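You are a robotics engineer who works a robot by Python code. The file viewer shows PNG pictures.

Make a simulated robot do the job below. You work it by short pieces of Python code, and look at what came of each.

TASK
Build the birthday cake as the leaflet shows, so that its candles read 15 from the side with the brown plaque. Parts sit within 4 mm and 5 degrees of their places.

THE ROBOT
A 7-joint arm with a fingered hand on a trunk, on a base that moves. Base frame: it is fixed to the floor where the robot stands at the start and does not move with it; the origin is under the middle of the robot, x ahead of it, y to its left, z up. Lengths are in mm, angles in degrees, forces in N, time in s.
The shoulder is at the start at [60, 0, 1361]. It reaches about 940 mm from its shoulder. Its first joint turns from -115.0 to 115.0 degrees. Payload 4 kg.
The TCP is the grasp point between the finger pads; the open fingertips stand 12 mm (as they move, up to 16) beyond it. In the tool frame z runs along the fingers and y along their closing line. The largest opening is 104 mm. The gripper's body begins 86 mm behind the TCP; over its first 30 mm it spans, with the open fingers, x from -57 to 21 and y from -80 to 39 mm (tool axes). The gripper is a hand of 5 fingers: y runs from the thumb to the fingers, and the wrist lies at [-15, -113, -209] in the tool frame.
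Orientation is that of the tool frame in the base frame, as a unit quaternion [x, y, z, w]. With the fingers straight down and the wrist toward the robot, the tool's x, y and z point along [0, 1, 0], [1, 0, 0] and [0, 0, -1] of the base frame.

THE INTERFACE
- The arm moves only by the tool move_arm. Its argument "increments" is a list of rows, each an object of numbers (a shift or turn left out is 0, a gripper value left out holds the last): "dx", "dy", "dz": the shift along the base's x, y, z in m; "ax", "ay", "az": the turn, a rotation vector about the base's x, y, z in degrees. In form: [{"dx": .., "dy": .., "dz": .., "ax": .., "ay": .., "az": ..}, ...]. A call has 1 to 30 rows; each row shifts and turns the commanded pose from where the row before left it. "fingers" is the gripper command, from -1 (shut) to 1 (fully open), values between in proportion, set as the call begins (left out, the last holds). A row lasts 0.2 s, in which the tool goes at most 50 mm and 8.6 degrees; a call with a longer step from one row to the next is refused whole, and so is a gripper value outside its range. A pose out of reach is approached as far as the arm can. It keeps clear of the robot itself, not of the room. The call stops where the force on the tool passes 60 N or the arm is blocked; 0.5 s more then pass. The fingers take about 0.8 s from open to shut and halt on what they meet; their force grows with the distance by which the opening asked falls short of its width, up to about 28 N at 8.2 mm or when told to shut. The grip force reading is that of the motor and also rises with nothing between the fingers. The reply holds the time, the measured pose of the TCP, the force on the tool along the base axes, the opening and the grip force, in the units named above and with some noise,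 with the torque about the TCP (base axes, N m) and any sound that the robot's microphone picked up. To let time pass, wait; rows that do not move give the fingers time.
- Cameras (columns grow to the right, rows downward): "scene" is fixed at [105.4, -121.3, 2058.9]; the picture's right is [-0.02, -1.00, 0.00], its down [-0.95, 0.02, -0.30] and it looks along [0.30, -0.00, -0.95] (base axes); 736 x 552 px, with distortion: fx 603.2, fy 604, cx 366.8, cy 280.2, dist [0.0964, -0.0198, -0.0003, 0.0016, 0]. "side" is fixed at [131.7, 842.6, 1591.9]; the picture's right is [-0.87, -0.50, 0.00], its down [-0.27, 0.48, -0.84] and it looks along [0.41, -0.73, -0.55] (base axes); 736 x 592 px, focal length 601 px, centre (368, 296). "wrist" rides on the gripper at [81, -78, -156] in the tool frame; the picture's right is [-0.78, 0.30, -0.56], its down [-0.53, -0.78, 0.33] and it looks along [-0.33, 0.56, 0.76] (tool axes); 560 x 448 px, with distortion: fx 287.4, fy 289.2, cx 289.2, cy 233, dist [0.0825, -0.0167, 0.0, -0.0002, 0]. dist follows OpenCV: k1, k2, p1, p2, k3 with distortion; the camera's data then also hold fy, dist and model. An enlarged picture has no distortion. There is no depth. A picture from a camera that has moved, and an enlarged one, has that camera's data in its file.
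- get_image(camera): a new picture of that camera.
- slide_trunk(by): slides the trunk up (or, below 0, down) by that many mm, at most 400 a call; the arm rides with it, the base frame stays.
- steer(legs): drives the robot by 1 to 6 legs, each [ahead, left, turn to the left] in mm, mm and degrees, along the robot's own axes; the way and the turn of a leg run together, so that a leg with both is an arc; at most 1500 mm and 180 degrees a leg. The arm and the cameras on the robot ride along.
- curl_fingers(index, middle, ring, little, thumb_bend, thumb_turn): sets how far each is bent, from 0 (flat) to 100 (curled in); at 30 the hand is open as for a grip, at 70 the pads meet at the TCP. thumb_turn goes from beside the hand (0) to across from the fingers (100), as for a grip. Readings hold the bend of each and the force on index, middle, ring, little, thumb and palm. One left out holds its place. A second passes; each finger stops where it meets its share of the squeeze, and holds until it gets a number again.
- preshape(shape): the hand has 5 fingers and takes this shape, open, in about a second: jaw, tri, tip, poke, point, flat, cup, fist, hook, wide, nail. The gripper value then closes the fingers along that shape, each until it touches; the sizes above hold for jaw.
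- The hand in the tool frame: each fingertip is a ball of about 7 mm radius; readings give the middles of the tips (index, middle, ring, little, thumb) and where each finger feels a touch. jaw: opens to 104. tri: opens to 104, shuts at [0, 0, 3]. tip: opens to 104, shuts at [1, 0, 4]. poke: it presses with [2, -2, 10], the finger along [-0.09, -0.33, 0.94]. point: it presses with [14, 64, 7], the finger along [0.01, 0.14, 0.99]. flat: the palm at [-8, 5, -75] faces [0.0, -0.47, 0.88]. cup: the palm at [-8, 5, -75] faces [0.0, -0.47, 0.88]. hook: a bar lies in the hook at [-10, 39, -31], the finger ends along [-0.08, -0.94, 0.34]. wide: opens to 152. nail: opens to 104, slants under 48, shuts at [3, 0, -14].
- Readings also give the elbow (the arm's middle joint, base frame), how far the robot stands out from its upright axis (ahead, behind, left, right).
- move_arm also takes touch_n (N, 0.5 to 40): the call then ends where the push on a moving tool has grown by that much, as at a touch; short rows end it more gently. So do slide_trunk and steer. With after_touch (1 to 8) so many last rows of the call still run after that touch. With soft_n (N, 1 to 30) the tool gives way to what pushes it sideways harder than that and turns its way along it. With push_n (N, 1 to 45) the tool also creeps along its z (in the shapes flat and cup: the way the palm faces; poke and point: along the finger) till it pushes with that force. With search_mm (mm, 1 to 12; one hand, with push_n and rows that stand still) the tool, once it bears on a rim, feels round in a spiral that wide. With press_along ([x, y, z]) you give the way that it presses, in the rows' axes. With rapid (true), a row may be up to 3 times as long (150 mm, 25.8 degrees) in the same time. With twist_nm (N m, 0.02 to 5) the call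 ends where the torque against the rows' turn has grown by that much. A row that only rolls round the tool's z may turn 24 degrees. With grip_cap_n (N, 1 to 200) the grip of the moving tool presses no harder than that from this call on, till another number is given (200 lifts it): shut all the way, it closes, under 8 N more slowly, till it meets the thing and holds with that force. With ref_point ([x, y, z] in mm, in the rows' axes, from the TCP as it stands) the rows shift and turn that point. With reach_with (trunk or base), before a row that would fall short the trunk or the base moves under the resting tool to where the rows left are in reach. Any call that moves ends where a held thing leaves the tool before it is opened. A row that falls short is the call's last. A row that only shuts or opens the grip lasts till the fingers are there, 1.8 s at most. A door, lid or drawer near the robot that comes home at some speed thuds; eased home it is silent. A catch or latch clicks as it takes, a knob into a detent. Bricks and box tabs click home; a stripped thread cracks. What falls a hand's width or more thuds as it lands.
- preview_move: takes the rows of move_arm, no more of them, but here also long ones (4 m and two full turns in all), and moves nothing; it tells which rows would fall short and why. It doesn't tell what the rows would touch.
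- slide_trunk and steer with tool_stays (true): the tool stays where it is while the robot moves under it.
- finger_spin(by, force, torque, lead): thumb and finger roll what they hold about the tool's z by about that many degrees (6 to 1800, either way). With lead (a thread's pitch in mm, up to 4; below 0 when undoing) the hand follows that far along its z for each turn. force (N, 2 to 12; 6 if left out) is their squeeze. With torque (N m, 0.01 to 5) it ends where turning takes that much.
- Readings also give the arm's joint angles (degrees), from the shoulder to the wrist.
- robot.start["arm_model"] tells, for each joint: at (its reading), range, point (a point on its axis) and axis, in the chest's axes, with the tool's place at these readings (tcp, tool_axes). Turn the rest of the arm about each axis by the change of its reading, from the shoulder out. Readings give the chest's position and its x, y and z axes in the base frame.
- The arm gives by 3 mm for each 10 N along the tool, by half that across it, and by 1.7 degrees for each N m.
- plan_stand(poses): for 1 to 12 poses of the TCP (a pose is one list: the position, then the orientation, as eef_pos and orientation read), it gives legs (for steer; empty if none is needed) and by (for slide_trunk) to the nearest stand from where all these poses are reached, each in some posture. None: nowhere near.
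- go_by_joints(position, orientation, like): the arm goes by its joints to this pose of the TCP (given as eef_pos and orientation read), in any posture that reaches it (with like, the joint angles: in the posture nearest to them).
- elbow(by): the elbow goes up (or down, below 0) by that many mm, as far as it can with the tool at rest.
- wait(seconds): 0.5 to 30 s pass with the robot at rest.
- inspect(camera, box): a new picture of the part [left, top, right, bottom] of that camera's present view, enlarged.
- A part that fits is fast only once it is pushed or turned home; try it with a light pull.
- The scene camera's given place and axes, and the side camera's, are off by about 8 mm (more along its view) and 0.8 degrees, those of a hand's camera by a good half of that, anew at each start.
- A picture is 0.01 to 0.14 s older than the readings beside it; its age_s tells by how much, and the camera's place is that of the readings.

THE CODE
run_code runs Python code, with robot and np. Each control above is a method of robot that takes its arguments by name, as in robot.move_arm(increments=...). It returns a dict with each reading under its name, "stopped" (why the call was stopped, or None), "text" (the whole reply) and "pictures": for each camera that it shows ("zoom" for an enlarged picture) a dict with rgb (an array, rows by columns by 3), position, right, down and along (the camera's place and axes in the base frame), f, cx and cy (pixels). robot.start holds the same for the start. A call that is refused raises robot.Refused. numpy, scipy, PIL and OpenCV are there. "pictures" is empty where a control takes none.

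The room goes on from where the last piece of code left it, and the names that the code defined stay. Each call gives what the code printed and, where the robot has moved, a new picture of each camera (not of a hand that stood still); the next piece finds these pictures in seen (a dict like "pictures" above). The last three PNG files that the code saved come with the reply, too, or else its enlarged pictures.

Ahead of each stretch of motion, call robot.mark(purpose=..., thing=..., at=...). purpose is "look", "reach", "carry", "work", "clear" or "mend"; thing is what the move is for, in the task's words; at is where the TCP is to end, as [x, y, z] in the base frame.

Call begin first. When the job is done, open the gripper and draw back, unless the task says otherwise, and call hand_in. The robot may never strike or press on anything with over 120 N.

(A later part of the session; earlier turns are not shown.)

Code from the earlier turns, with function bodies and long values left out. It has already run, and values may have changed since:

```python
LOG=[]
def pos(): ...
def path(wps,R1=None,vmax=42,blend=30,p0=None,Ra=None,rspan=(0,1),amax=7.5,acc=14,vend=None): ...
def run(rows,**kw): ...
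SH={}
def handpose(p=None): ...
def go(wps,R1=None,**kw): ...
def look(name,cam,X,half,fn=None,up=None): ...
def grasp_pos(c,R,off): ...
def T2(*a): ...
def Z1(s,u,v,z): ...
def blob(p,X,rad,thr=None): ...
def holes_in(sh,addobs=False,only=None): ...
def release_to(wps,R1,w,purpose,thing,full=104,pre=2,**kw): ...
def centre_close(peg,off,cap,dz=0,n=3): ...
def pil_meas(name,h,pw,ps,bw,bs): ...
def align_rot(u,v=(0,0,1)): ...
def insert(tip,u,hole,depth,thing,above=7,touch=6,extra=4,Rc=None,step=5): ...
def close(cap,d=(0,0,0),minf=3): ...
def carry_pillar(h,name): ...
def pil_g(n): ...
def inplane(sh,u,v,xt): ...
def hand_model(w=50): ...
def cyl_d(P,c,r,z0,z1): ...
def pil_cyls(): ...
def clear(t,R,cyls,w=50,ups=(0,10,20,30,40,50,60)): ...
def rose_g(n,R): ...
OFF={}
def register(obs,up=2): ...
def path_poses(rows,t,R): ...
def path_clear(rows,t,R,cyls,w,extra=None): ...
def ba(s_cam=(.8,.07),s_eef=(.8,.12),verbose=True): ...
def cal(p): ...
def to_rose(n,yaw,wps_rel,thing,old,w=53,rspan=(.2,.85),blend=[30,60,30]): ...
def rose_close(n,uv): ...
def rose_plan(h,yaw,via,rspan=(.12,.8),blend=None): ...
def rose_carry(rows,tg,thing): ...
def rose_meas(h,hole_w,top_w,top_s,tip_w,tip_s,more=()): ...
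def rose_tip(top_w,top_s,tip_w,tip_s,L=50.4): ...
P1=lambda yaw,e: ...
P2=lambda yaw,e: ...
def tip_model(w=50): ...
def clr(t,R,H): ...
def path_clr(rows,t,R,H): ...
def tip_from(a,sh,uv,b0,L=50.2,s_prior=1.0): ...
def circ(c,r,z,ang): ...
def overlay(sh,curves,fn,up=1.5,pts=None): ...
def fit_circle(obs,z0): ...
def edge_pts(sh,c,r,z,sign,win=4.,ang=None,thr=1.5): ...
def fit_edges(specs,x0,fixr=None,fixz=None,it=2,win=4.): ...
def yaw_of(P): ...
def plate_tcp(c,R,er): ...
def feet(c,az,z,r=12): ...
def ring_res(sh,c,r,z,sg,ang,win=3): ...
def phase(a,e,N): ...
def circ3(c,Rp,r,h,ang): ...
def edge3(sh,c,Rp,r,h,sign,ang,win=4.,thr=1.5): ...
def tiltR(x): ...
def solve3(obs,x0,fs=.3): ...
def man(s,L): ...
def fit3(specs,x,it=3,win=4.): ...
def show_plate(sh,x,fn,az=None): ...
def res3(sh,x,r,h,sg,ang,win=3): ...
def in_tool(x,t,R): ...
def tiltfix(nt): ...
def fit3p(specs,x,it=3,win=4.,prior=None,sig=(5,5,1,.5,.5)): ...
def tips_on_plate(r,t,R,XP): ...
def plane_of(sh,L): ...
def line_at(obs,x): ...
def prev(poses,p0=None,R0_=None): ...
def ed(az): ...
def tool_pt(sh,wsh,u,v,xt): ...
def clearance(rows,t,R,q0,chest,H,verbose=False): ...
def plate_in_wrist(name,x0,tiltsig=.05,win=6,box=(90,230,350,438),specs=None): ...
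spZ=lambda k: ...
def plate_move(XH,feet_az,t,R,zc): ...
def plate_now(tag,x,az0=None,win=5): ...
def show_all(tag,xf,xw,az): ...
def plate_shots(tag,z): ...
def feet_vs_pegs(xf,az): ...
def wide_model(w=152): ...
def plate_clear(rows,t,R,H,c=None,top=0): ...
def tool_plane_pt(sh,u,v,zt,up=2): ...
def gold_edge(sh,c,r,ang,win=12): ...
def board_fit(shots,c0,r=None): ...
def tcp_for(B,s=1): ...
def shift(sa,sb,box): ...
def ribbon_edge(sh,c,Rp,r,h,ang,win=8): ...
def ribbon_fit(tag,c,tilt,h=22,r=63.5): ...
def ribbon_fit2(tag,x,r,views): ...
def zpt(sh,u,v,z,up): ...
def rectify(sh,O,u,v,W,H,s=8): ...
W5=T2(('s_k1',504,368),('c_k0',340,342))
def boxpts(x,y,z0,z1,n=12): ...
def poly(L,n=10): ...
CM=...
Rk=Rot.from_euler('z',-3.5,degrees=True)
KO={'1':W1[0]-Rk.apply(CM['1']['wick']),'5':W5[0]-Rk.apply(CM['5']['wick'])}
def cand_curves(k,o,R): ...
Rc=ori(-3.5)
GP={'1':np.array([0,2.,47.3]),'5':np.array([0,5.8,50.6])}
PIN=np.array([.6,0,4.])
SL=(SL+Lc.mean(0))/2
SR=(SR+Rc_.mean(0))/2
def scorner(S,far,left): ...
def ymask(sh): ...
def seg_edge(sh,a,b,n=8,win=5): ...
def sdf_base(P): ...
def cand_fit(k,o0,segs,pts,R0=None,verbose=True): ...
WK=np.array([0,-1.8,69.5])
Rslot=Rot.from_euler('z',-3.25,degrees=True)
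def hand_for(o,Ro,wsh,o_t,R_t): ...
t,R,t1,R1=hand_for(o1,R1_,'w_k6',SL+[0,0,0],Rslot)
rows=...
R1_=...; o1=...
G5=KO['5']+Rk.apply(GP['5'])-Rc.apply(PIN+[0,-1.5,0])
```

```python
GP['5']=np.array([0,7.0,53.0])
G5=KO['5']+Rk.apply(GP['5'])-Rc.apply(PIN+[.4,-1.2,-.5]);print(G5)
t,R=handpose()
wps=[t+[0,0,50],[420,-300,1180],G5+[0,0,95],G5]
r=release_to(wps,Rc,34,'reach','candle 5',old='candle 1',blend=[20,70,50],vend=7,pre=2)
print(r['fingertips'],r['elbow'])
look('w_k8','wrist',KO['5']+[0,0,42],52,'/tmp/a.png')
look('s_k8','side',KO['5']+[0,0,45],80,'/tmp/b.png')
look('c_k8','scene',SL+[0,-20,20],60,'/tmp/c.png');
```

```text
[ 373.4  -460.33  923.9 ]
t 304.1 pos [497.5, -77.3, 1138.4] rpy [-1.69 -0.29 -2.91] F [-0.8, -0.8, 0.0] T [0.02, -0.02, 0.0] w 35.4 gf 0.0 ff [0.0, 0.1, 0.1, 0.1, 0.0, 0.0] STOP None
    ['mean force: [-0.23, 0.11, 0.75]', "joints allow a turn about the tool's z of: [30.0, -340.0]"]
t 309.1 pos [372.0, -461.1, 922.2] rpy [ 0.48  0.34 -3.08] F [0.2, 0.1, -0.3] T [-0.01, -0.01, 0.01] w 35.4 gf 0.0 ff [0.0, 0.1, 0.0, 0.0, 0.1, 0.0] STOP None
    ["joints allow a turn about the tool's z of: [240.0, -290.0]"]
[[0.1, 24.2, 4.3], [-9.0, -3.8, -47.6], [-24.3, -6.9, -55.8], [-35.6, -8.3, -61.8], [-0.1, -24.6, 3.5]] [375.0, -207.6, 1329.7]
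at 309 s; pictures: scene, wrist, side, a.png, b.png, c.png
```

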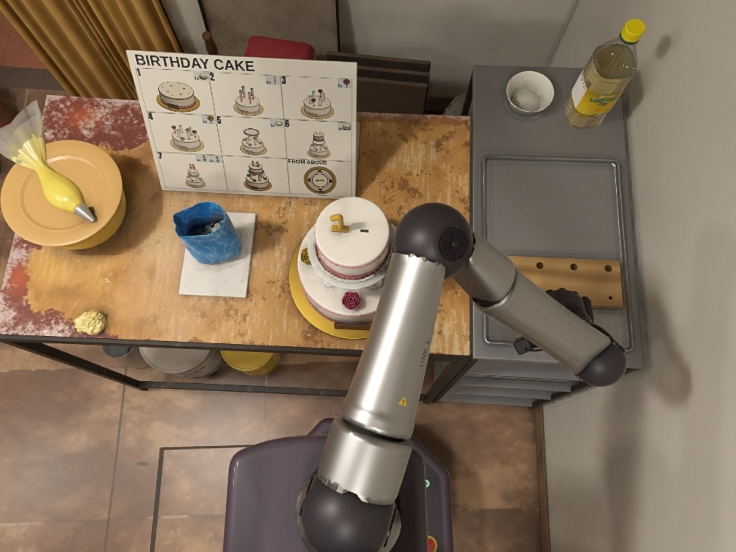

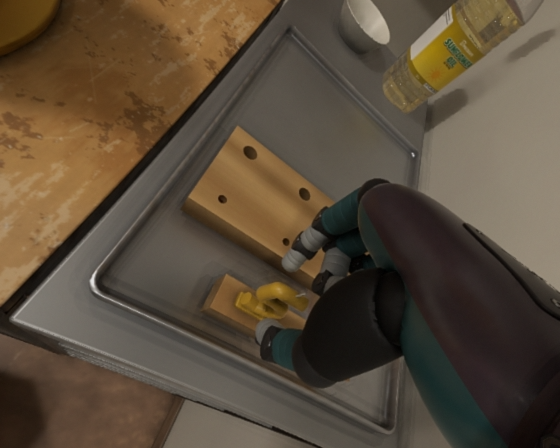

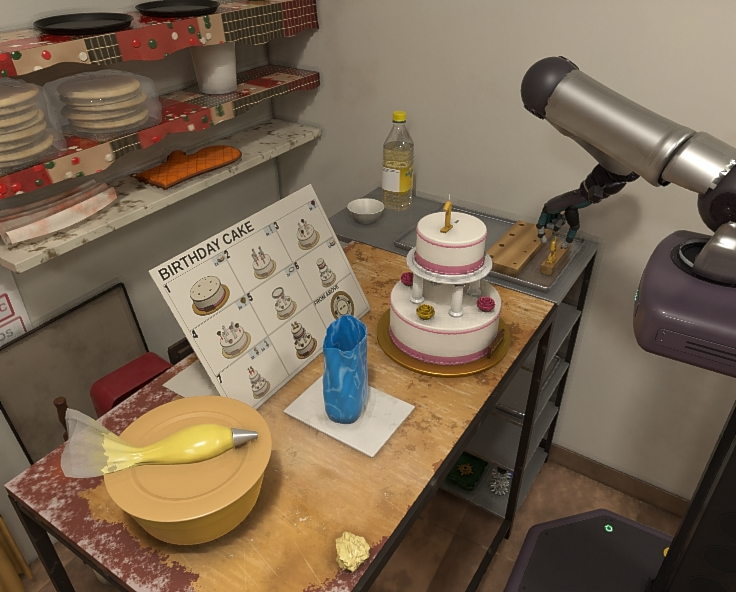

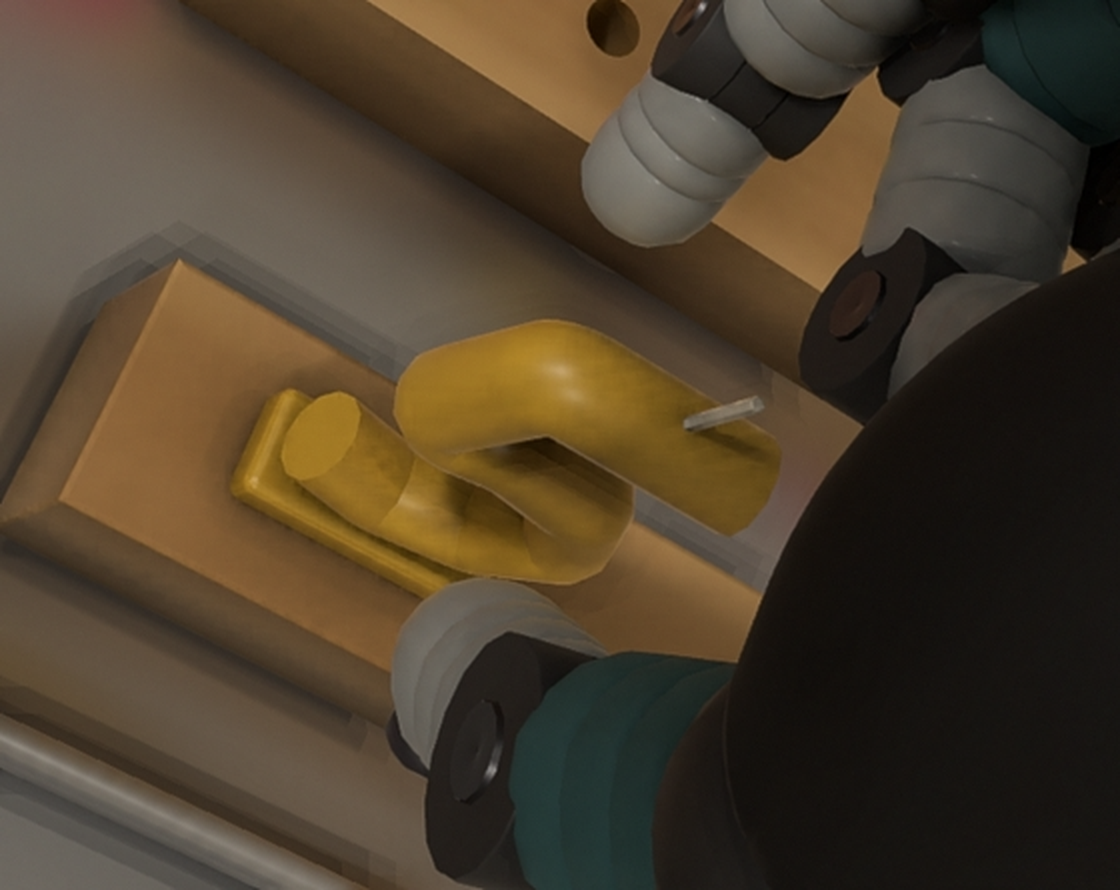

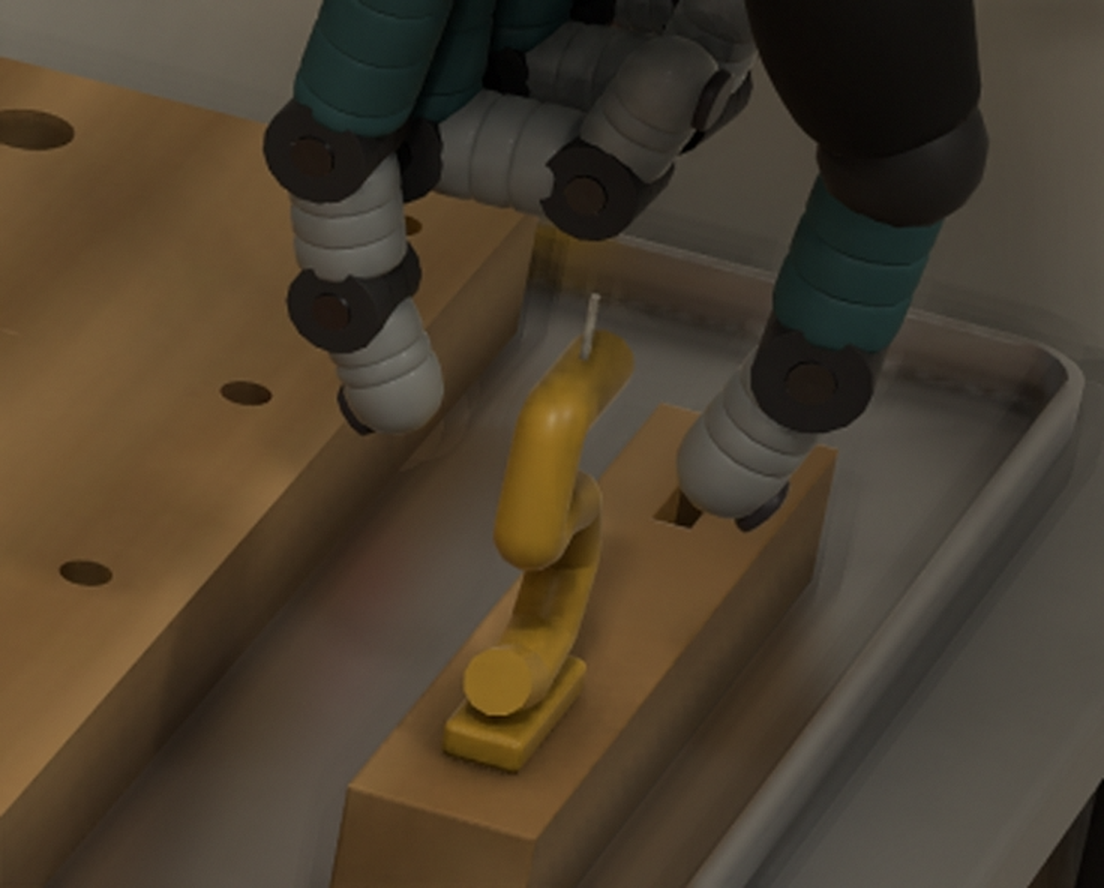

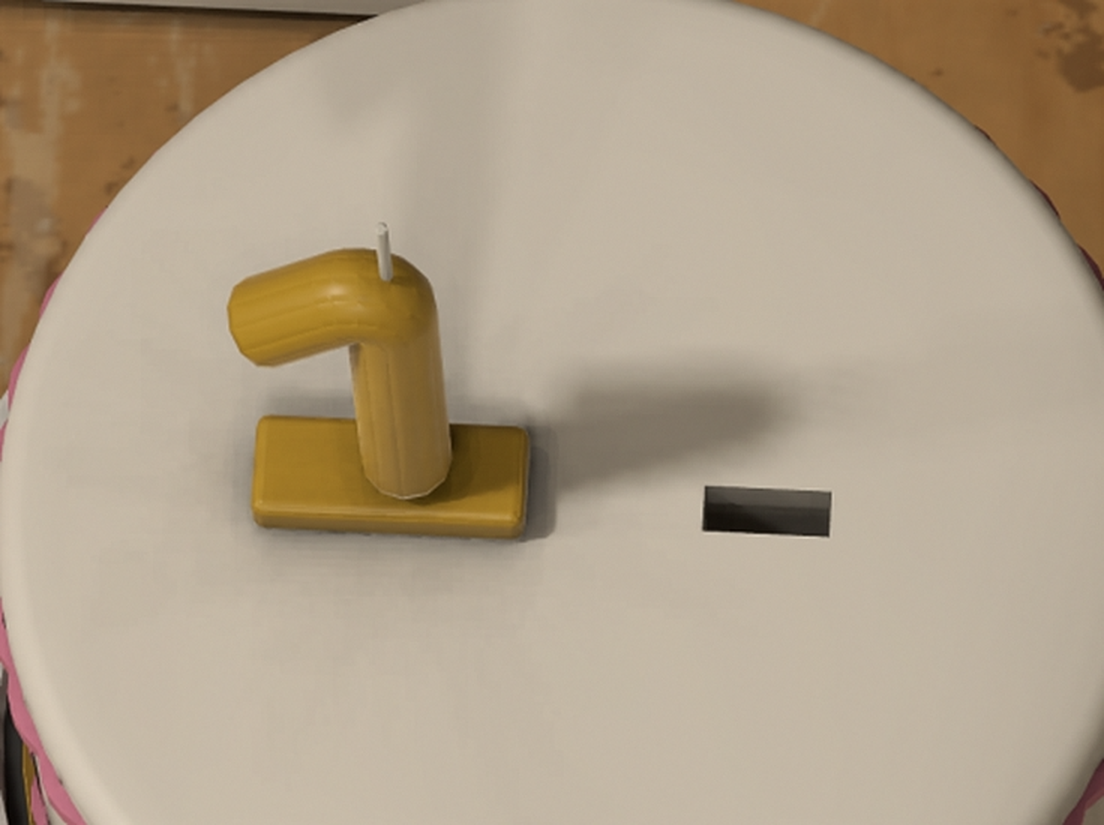

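```python
register([('w_k8',W5[0],(757,405))])
t,R=handpose(SH['w_k8']);print(t,pos())
ti=T2(('w_k8',650,180),('s_k8',394,385));th=T2(('w_k8',469,660),('s_k8',727,469));print(ti,th)
for X in (ti[0],th[0]): print('tool',R.inv().apply(X-t).round(2),'candle',Rk.inv().apply(X-KO['5']).round(2))
overlay('w_k8',cand_curves('5',KO['5'],Rk)+[(t+R.apply(np.array(LOG[-1]['fingertips'])[[0,4]]),(255,0,255))],'/tmp/a.png',2)
overlay('s_k8',cand_curves('5',KO['5'],Rk)+[(t+R.apply(np.array(LOG[-1]['fingertips'])[[0,4]]),(255,0,255))],'/tmp/b.png',1.5)
# how candle 1 sat in the pinch just after closing
register([('w_k3',W5[0],(0,0))]) if False else None
o_,R_=cand_fit('1',KO['1'],[('w_k3',(298,413),(405,463)),('w_k3',(245,527),(445,610)),('w_k3',(266,420),(233,500)),('s_k3',(458,754),(515,769)),('s_k3',(533,760),(575,700)),('s_k3',(459,714),(492,673))],[('w_k3',WK,(768,431)),('s_k3',WK,(615,297))])
print(handpose(SH['w_k3'])[0]-o_)
```

```text
hand shift [-0.66 -0.34 -0.42] prior [-0.37 -0.01 -0.49] res [np.float64(0.04)]
[ 372.16 -461.42  922.87] [ 372.  -461.1  922.2]
(array([ 396.01, -462.46,  918.66]), array([0.4, 0.4])) (array([ 347.58, -457.94,  920.36]), array([0.26, 0.26]))
tool [ 0.22 23.89  4.08] candle [23.89  5.26 51.26]
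tool [  2.13 -24.72   2.67] candle [-24.72   6.82  52.96]
1 origin [ 365.67 -544.54  868.38] turn from upright [ 0.17 -2.    4.72] seg res [-0.24, 0.56, 0.0, 0.06, -0.55, 0.39] pts [0.26 0.3 ]
[ 1.8   0.68 47.57]
at 309 s; pictures: a.png, b.png
```

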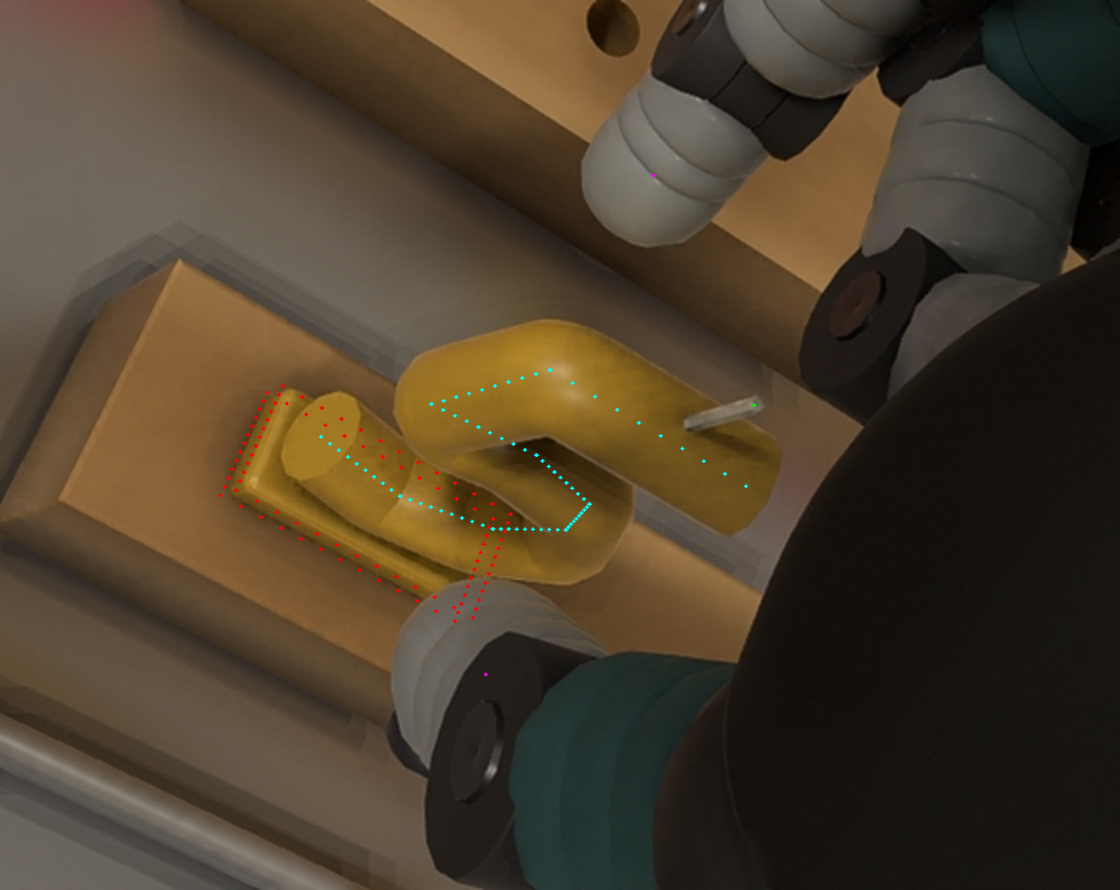

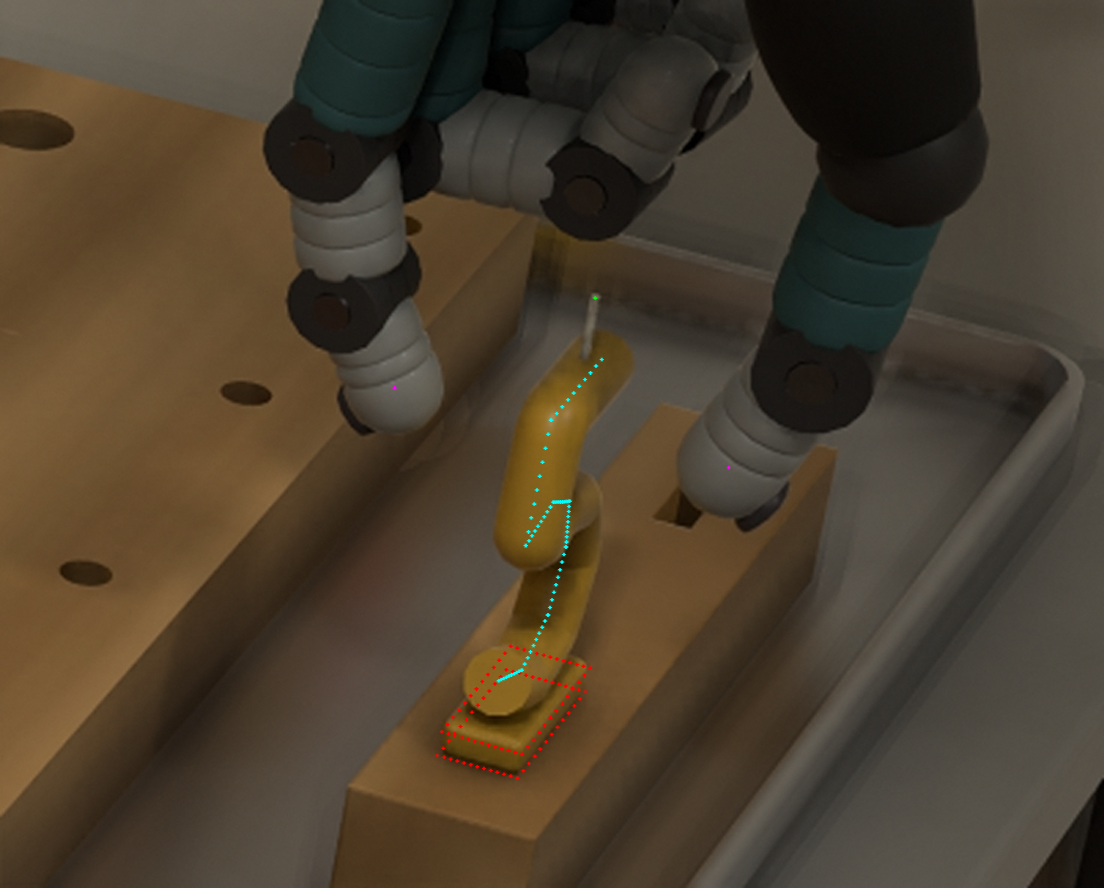

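```python
r=close(8.5,(1.5,.6,.7))
print(r['text'])
look('w_k9','wrist',KO['5']+[0,0,42],52,'/tmp/a.png')
look('s_k9','side',KO['5']+[0,0,45],80,'/tmp/b.png');
```

```text
t 310.9 pos [374.6, -460.6, 924.2] rpy [ 0.48  0.34 -3.08] F [0.4, 0.0, -0.3] T [0.01, -0.03, 0.01] w 4.8 gf 8.4 ff [8.0, 0.0, 0.0, 0.0, 7.8, 0.0] STOP None
    ['mean force: [0.12, -0.23, 0.2]', 'touch: [[2.2, 4.7, 4.2], -, -, -, [0.9, -4.2, 2.5]]', "joints allow a turn about the tool's z of: [240.0, -290.0]"]
[[1.2, 7.8, 3.7], [-8.7, -4.0, -51.6], [-25.0, -7.2, -60.0], [-36.3, -7.7, -66.0], [-0.8, -11.3, 2.6]]
time: 310.9
eef_pos: [374.6, -460.6, 924.2]
orientation: [0.726, 0.688, 0.001, -0.005]
ft_force: [0.4, 0.0, -0.3]
mean force: [0.12, -0.23, 0.2]
ft_torque: [0.01, -0.03, 0.01]
gripper_width: 4.8
gripper_force: 8.4
shape: tip
bend: [68.0, 96.0, 98.0, 99.0, 67.0, 100.0]
finger forces: [8.0, 0.0, 0.0, 0.0, 7.8, 0.0]
fingertips: [[1.2, 7.8, 3.7], [-8.7, -4.0, -51.6], [-25.0, -7.2, -60.0], [-36.3, -7.7, -66.0], [-0.8, -11.3, 2.6]]
touch: [[2.2, 4.7, 4.2], -, -, -, [0.9, -4.2, 2.5]]
joint angles: [18.5, 75.2, -57.0, 102.4, -64.1, -73.9, 53.6]
elbow: [376.0, -208.4, 1332.5]
joints allow a turn about the tool's z of: [240.0, -290.0]
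trunk travel left (down, up): [-824.0, 166.0]
robot x, y, heading: [-5.7, -98.2, -0.2]
stands out: [460.0, 276.0, 276.0, 428.0]
chest position: [-3.1, -98.5, 1242.6]
chest axes: [[1.0, -0.0062, -0.0015], [0.0062, 1.0, 0.0005], [0.0015, -0.0005, 1.0]]
at 311 s; pictures: scene, wrist, side, a.png, b.png
```

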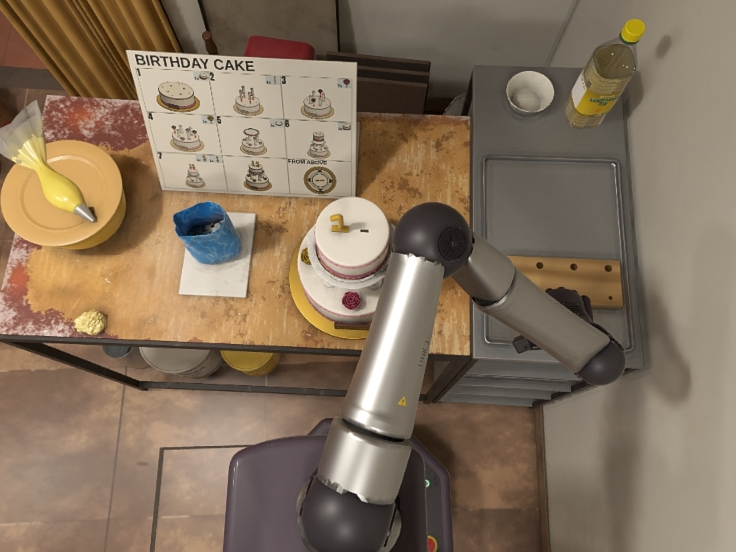

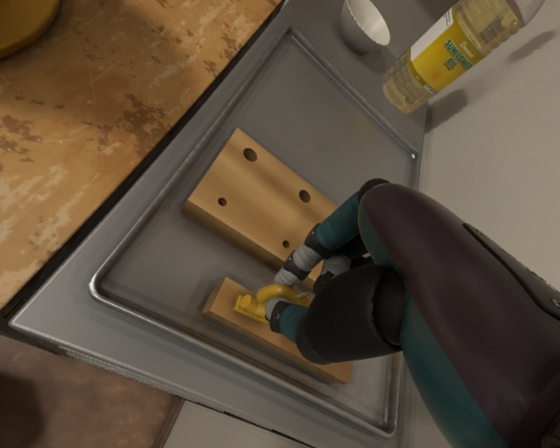

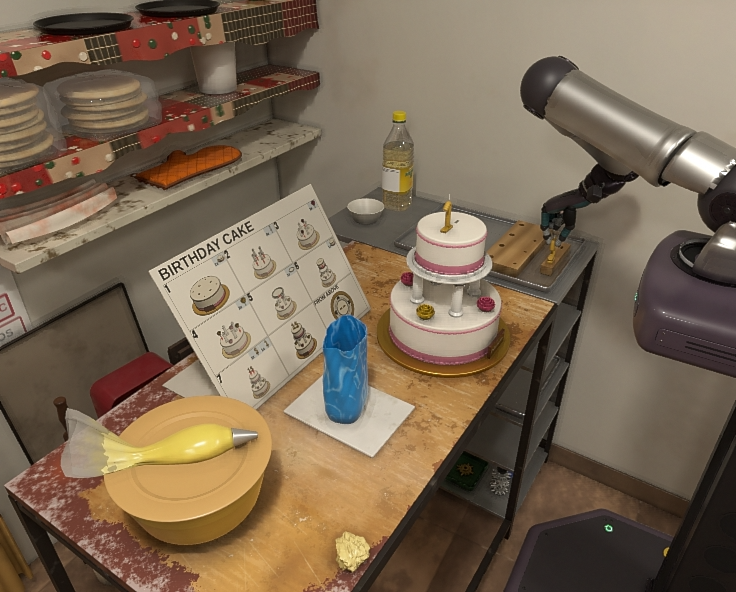

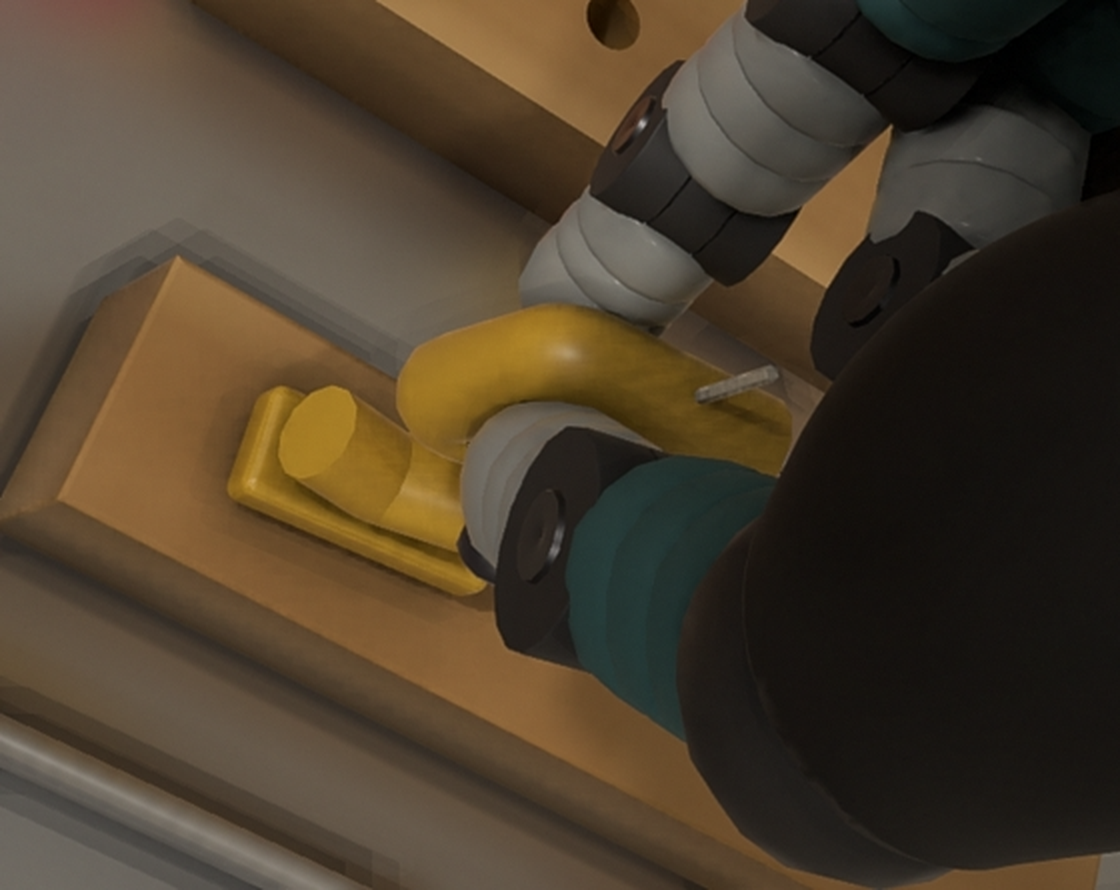

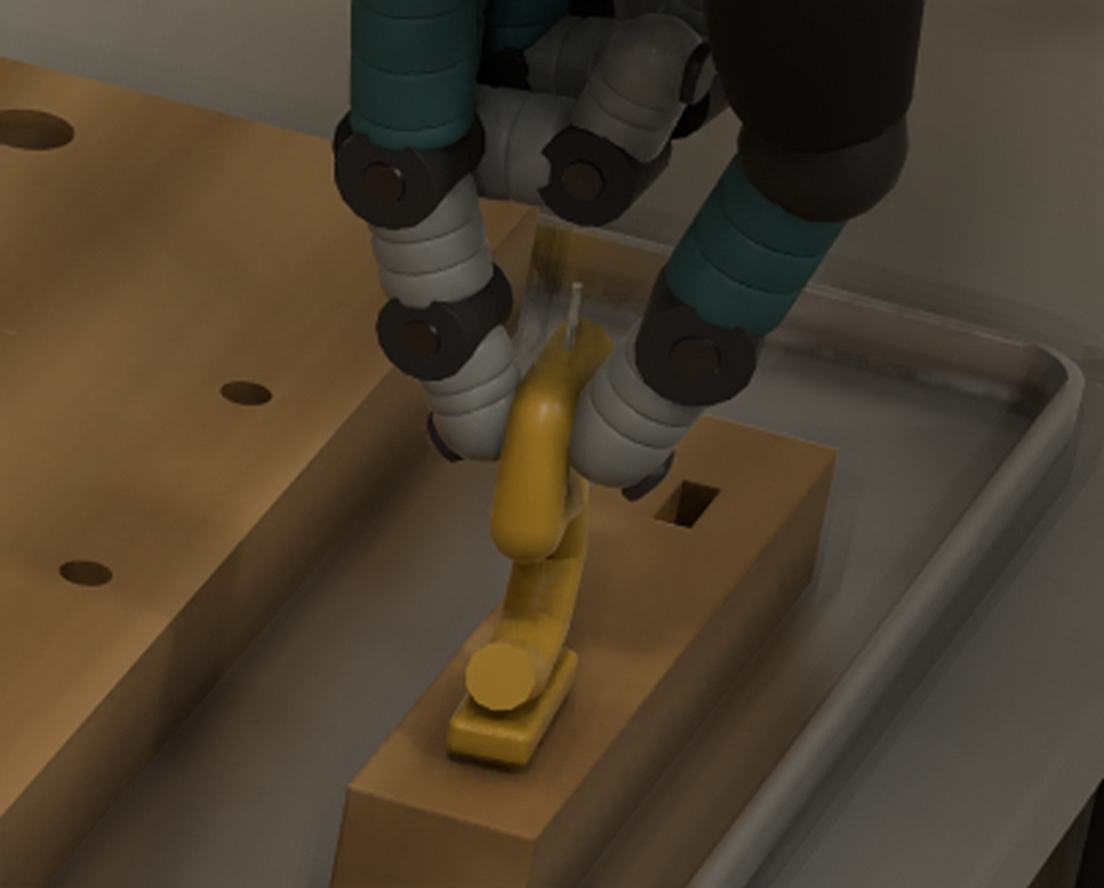

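```python
t,R=handpose()
H5=SR+[0,0,32]+(t-KO['5'])
robot.mark(purpose='carry',thing='candle 5',at=list(map(float,H5-[0,0,32])))
r=run([dict(dz=.003),dict(dz=.006),dict(dz=.008),dict(dz=.009),dict(dz=.006)])
print(r['fingertips'])
look('w_k10','wrist',KO['5']+[0,0,65],52,'/tmp/a.png')
look('s_k10','side',KO['5']+[0,0,55],80,'/tmp/b.png');
```

```text
t 312.4 pos [374.2, -459.9, 955.2] rpy [ 0.48  0.34 -3.08] F [0.1, 0.3, -1.0] T [-0.03, 0.0, 0.01] w 4.8 gf 8.8 ff [8.0, 0.1, 0.0, 0.0, 7.9, 0.0] STOP None
    ['touch: [[1.4, 4.4, 3.1], -, -, -, [0.9, -5.3, 1.8]]', "joints allow a turn about the tool's z of: [250.0, -290.0]"]
[[1.2, 7.8, 3.7], [-9.0, -1.5, -59.3], [-25.6, -4.7, -64.5], [-37.6, -6.1, -71.0], [-0.8, -11.3, 2.6]]
at 312 s; pictures: scene, wrist, side, a.png, b.png
```

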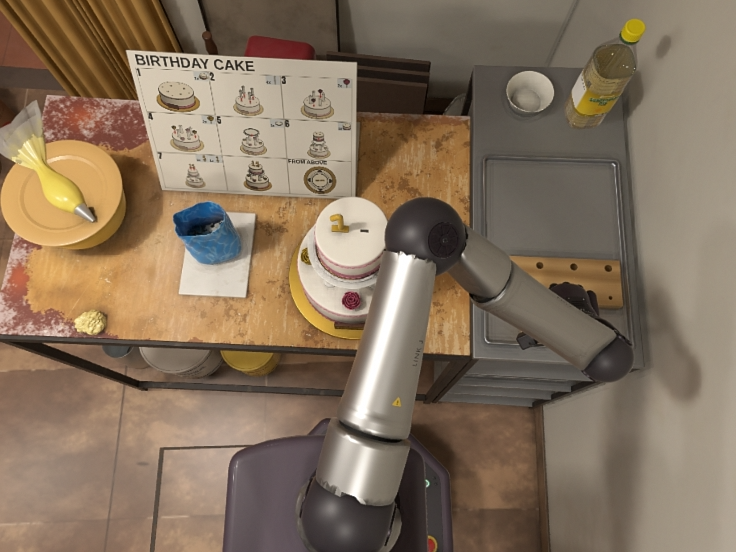

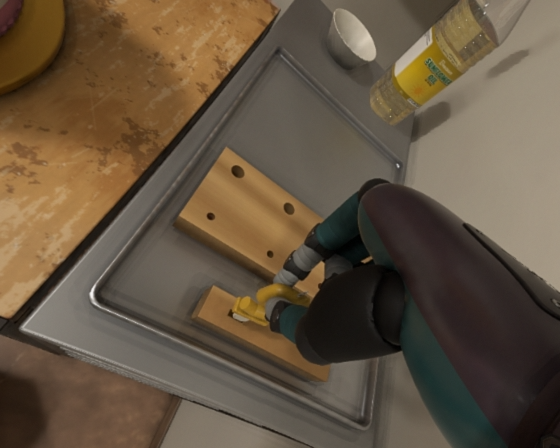

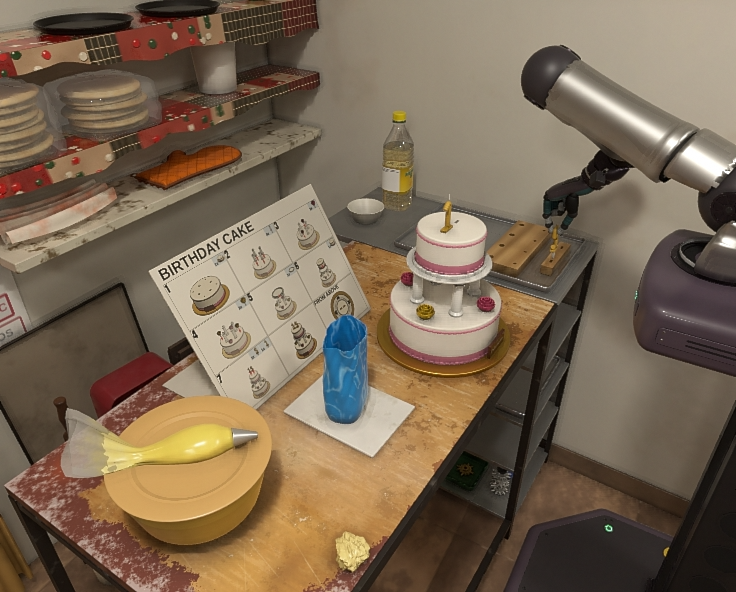

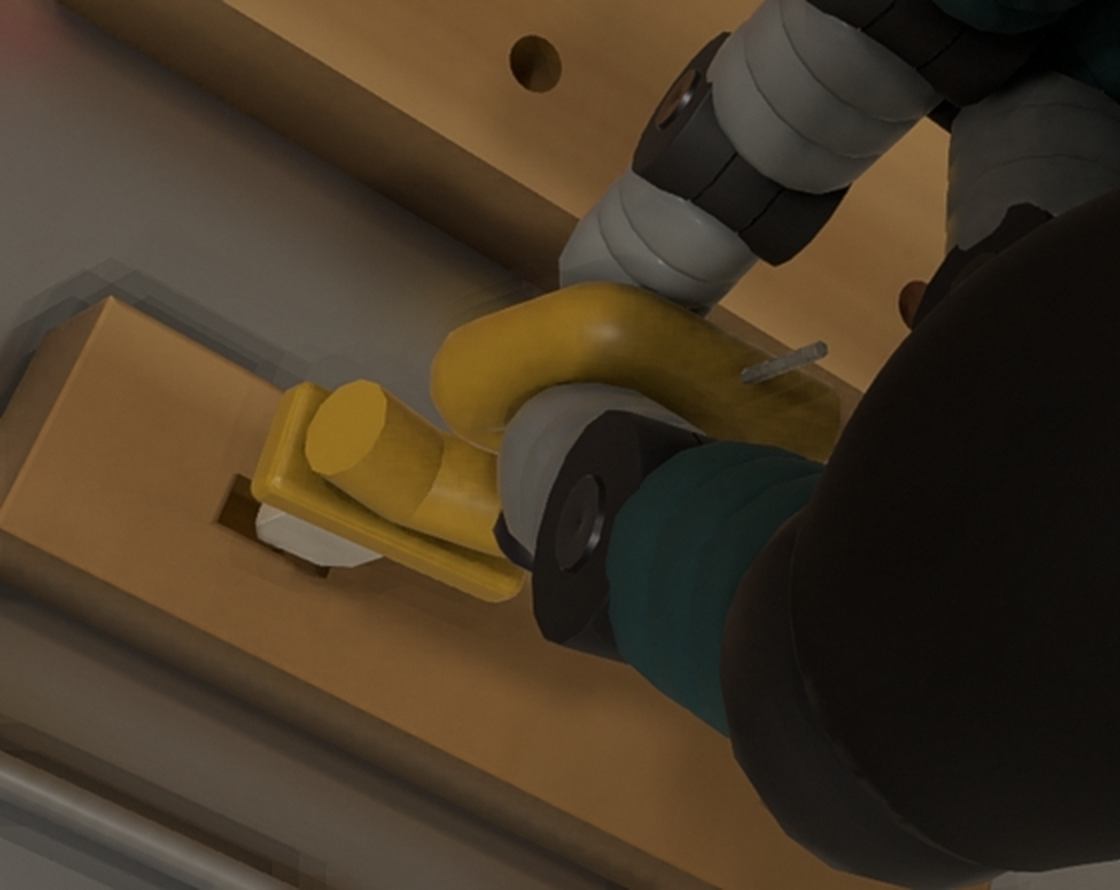

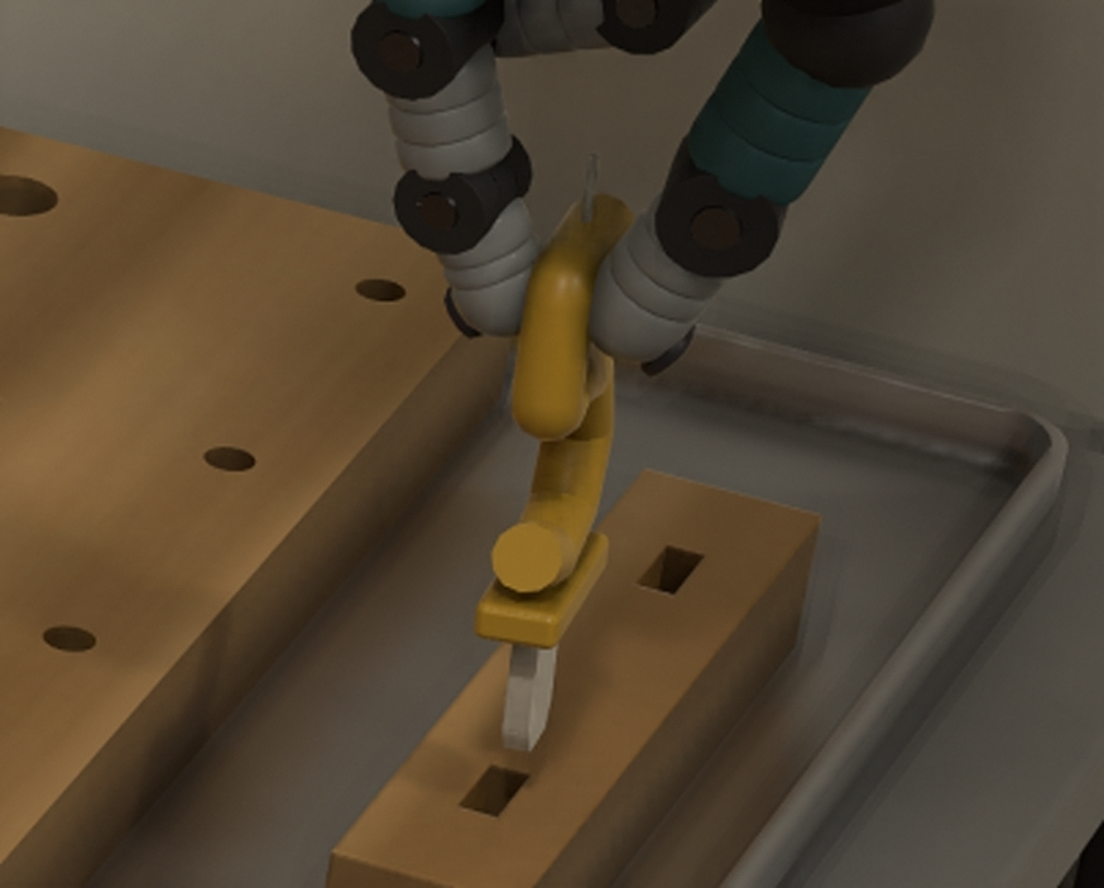

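```python
RS=[zpt('s_k10',*q,866.9,1.5) for q in [(459,806),(494,815),(529,774)]];print(RS)
register([('w_k10',RS[0],(238,474)),('w_k10',RS[1],(218,519)),('w_k10',RS[2],(326,579))])
WK5=np.array([0,-1.8,69.7])
o5,R5=cand_fit('5',KO['5']+[0,0,33],[('w_k10',(264,502),(320,527)),('w_k10',(390,557),(490,599)),('w_k10',(285,397),(256,474)),('w_k10',(305,382),(325,391)),('s_k10',(482,635),(540,647)),('s_k10',(560,638),(603,571)),('s_k10',(607,545),(607,563)),('s_k10',(476,606),(476,628))],[('w_k10',WK5,(822,349)),('s_k10',WK5,(594,156))])
for sh,fn,up in [('w_k10','/tmp/a.png',2),('s_k10','/tmp/b.png',1.5)]:
    overlay(sh,cand_curves('5',o5,R5)+[(o5+R5.apply(CM['tab']),(0,0,255))],fn,up)
t,R,t1,R1=hand_for(o5,R5,'w_k10',SR+[0,0,30],Rslot);print(t,t1,(R1*R.inv()).as_rotvec(degrees=True))
```

```text
[array([ 375.18, -459.52,  866.9 ]), array([ 369.99, -459.43,  866.9 ]), array([ 368.8 , -473.85,  866.9 ])]
   hand shift [-0.62 -0.3   0.02] prior [-0.21 -0.1   0.25] res [np.float64(0.25), np.float64(0.2), np.float64(0.24)]
5 origin [ 370.68 -464.9   899.74] turn from upright [1.   3.51 4.37] seg res [0.07, 0.51, -0.04, 0.25, 0.06, -0.16, -0.17, -0.38] pts [0.2  0.19]
[ 374.06 -459.97  954.67] [ 491.8  -115.86 1177.96] [-0.99 -3.51 -4.12]
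at 312 s; pictures: a.png, b.png
```

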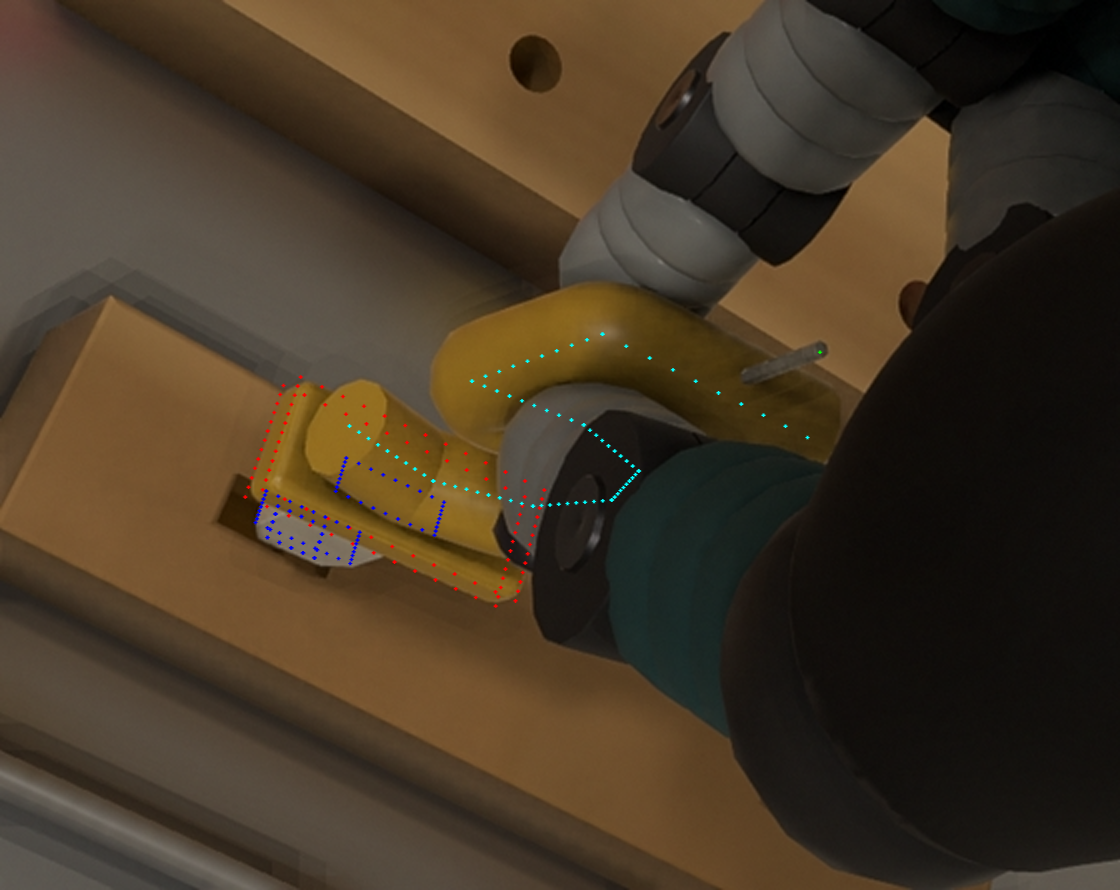

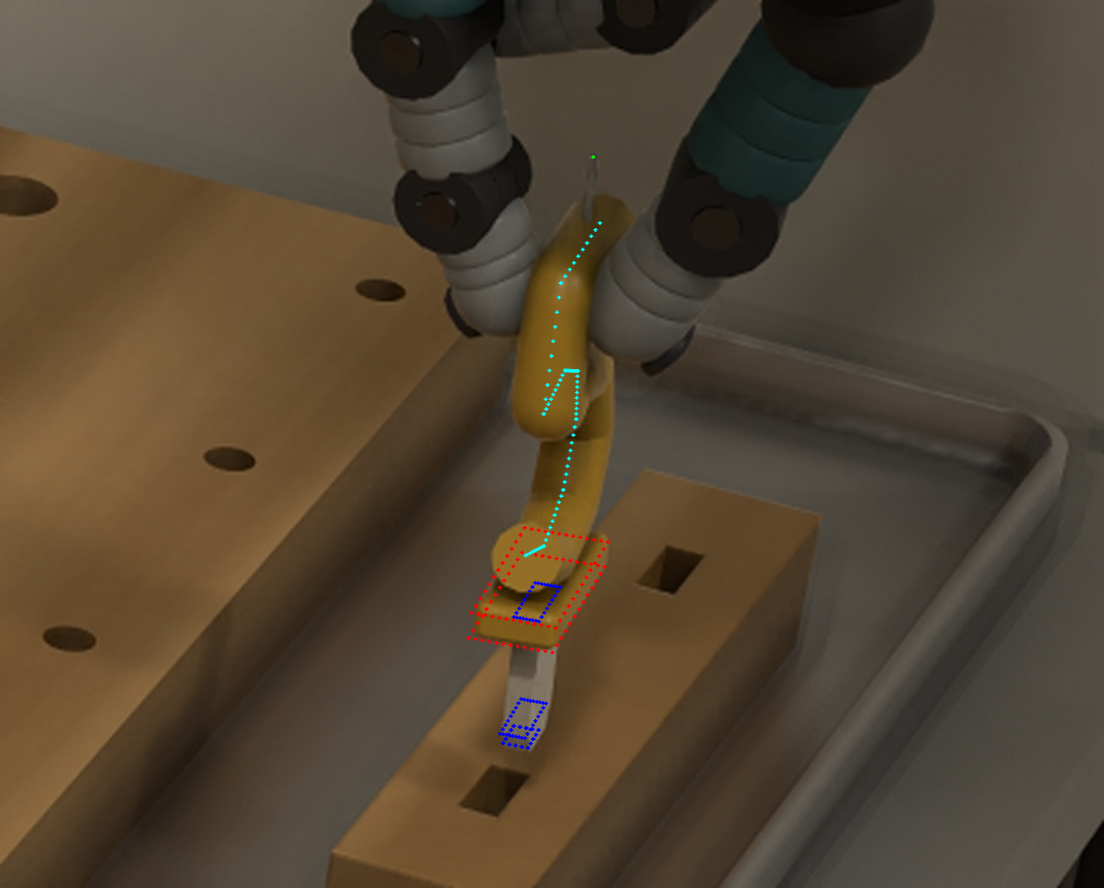

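```python
t,R,t1,R1=hand_for(o5,R5,'w_k10',SR+[0,0,28.5],Rslot)
rows=path([t+[0,0,70],[425,-300,1195],[t1[0],t1[1],1197],t1],R1,p0=t,Ra=R,blend=[45,70,19],acc=14,vend=7,rspan=(.1,.8))
print(len(rows),robot.preview_move(increments=rows)['text'].split('\n')[0])
r=run(rows)
print(r['fingertips'])
look('w_k11','wrist',SR+[0,0,42],55,'/tmp/a.png')
look('s_k11','side',SR+[0,0,42],72,'/tmp/b.png');
```

```text
17 every row is in reach
t 316.9 pos [493.7, -115.3, 1176.1] rpy [-0.27 -3.59 -7.05] F [-1.3, -0.5, -0.1] T [-0.05, 0.0, 0.0] w 4.1 gf 8.7 ff [7.8, 0.0, 0.1, 0.1, 7.6, 0.1] STOP None
    ['touch: [[1.1, 4.5, 3.0], -, -, -, [0.3, -6.0, 1.2]]', "joints allow a turn about the tool's z of: [30.0, -340.0]"]
[[1.2, 7.8, 3.7], [-9.0, -1.5, -59.3], [-24.9, -3.4, -66.3], [-37.6, -6.1, -71.0], [-0.8, -11.3, 2.6]]
at 317 s; pictures: scene, wrist, side, a.png, b.png
```

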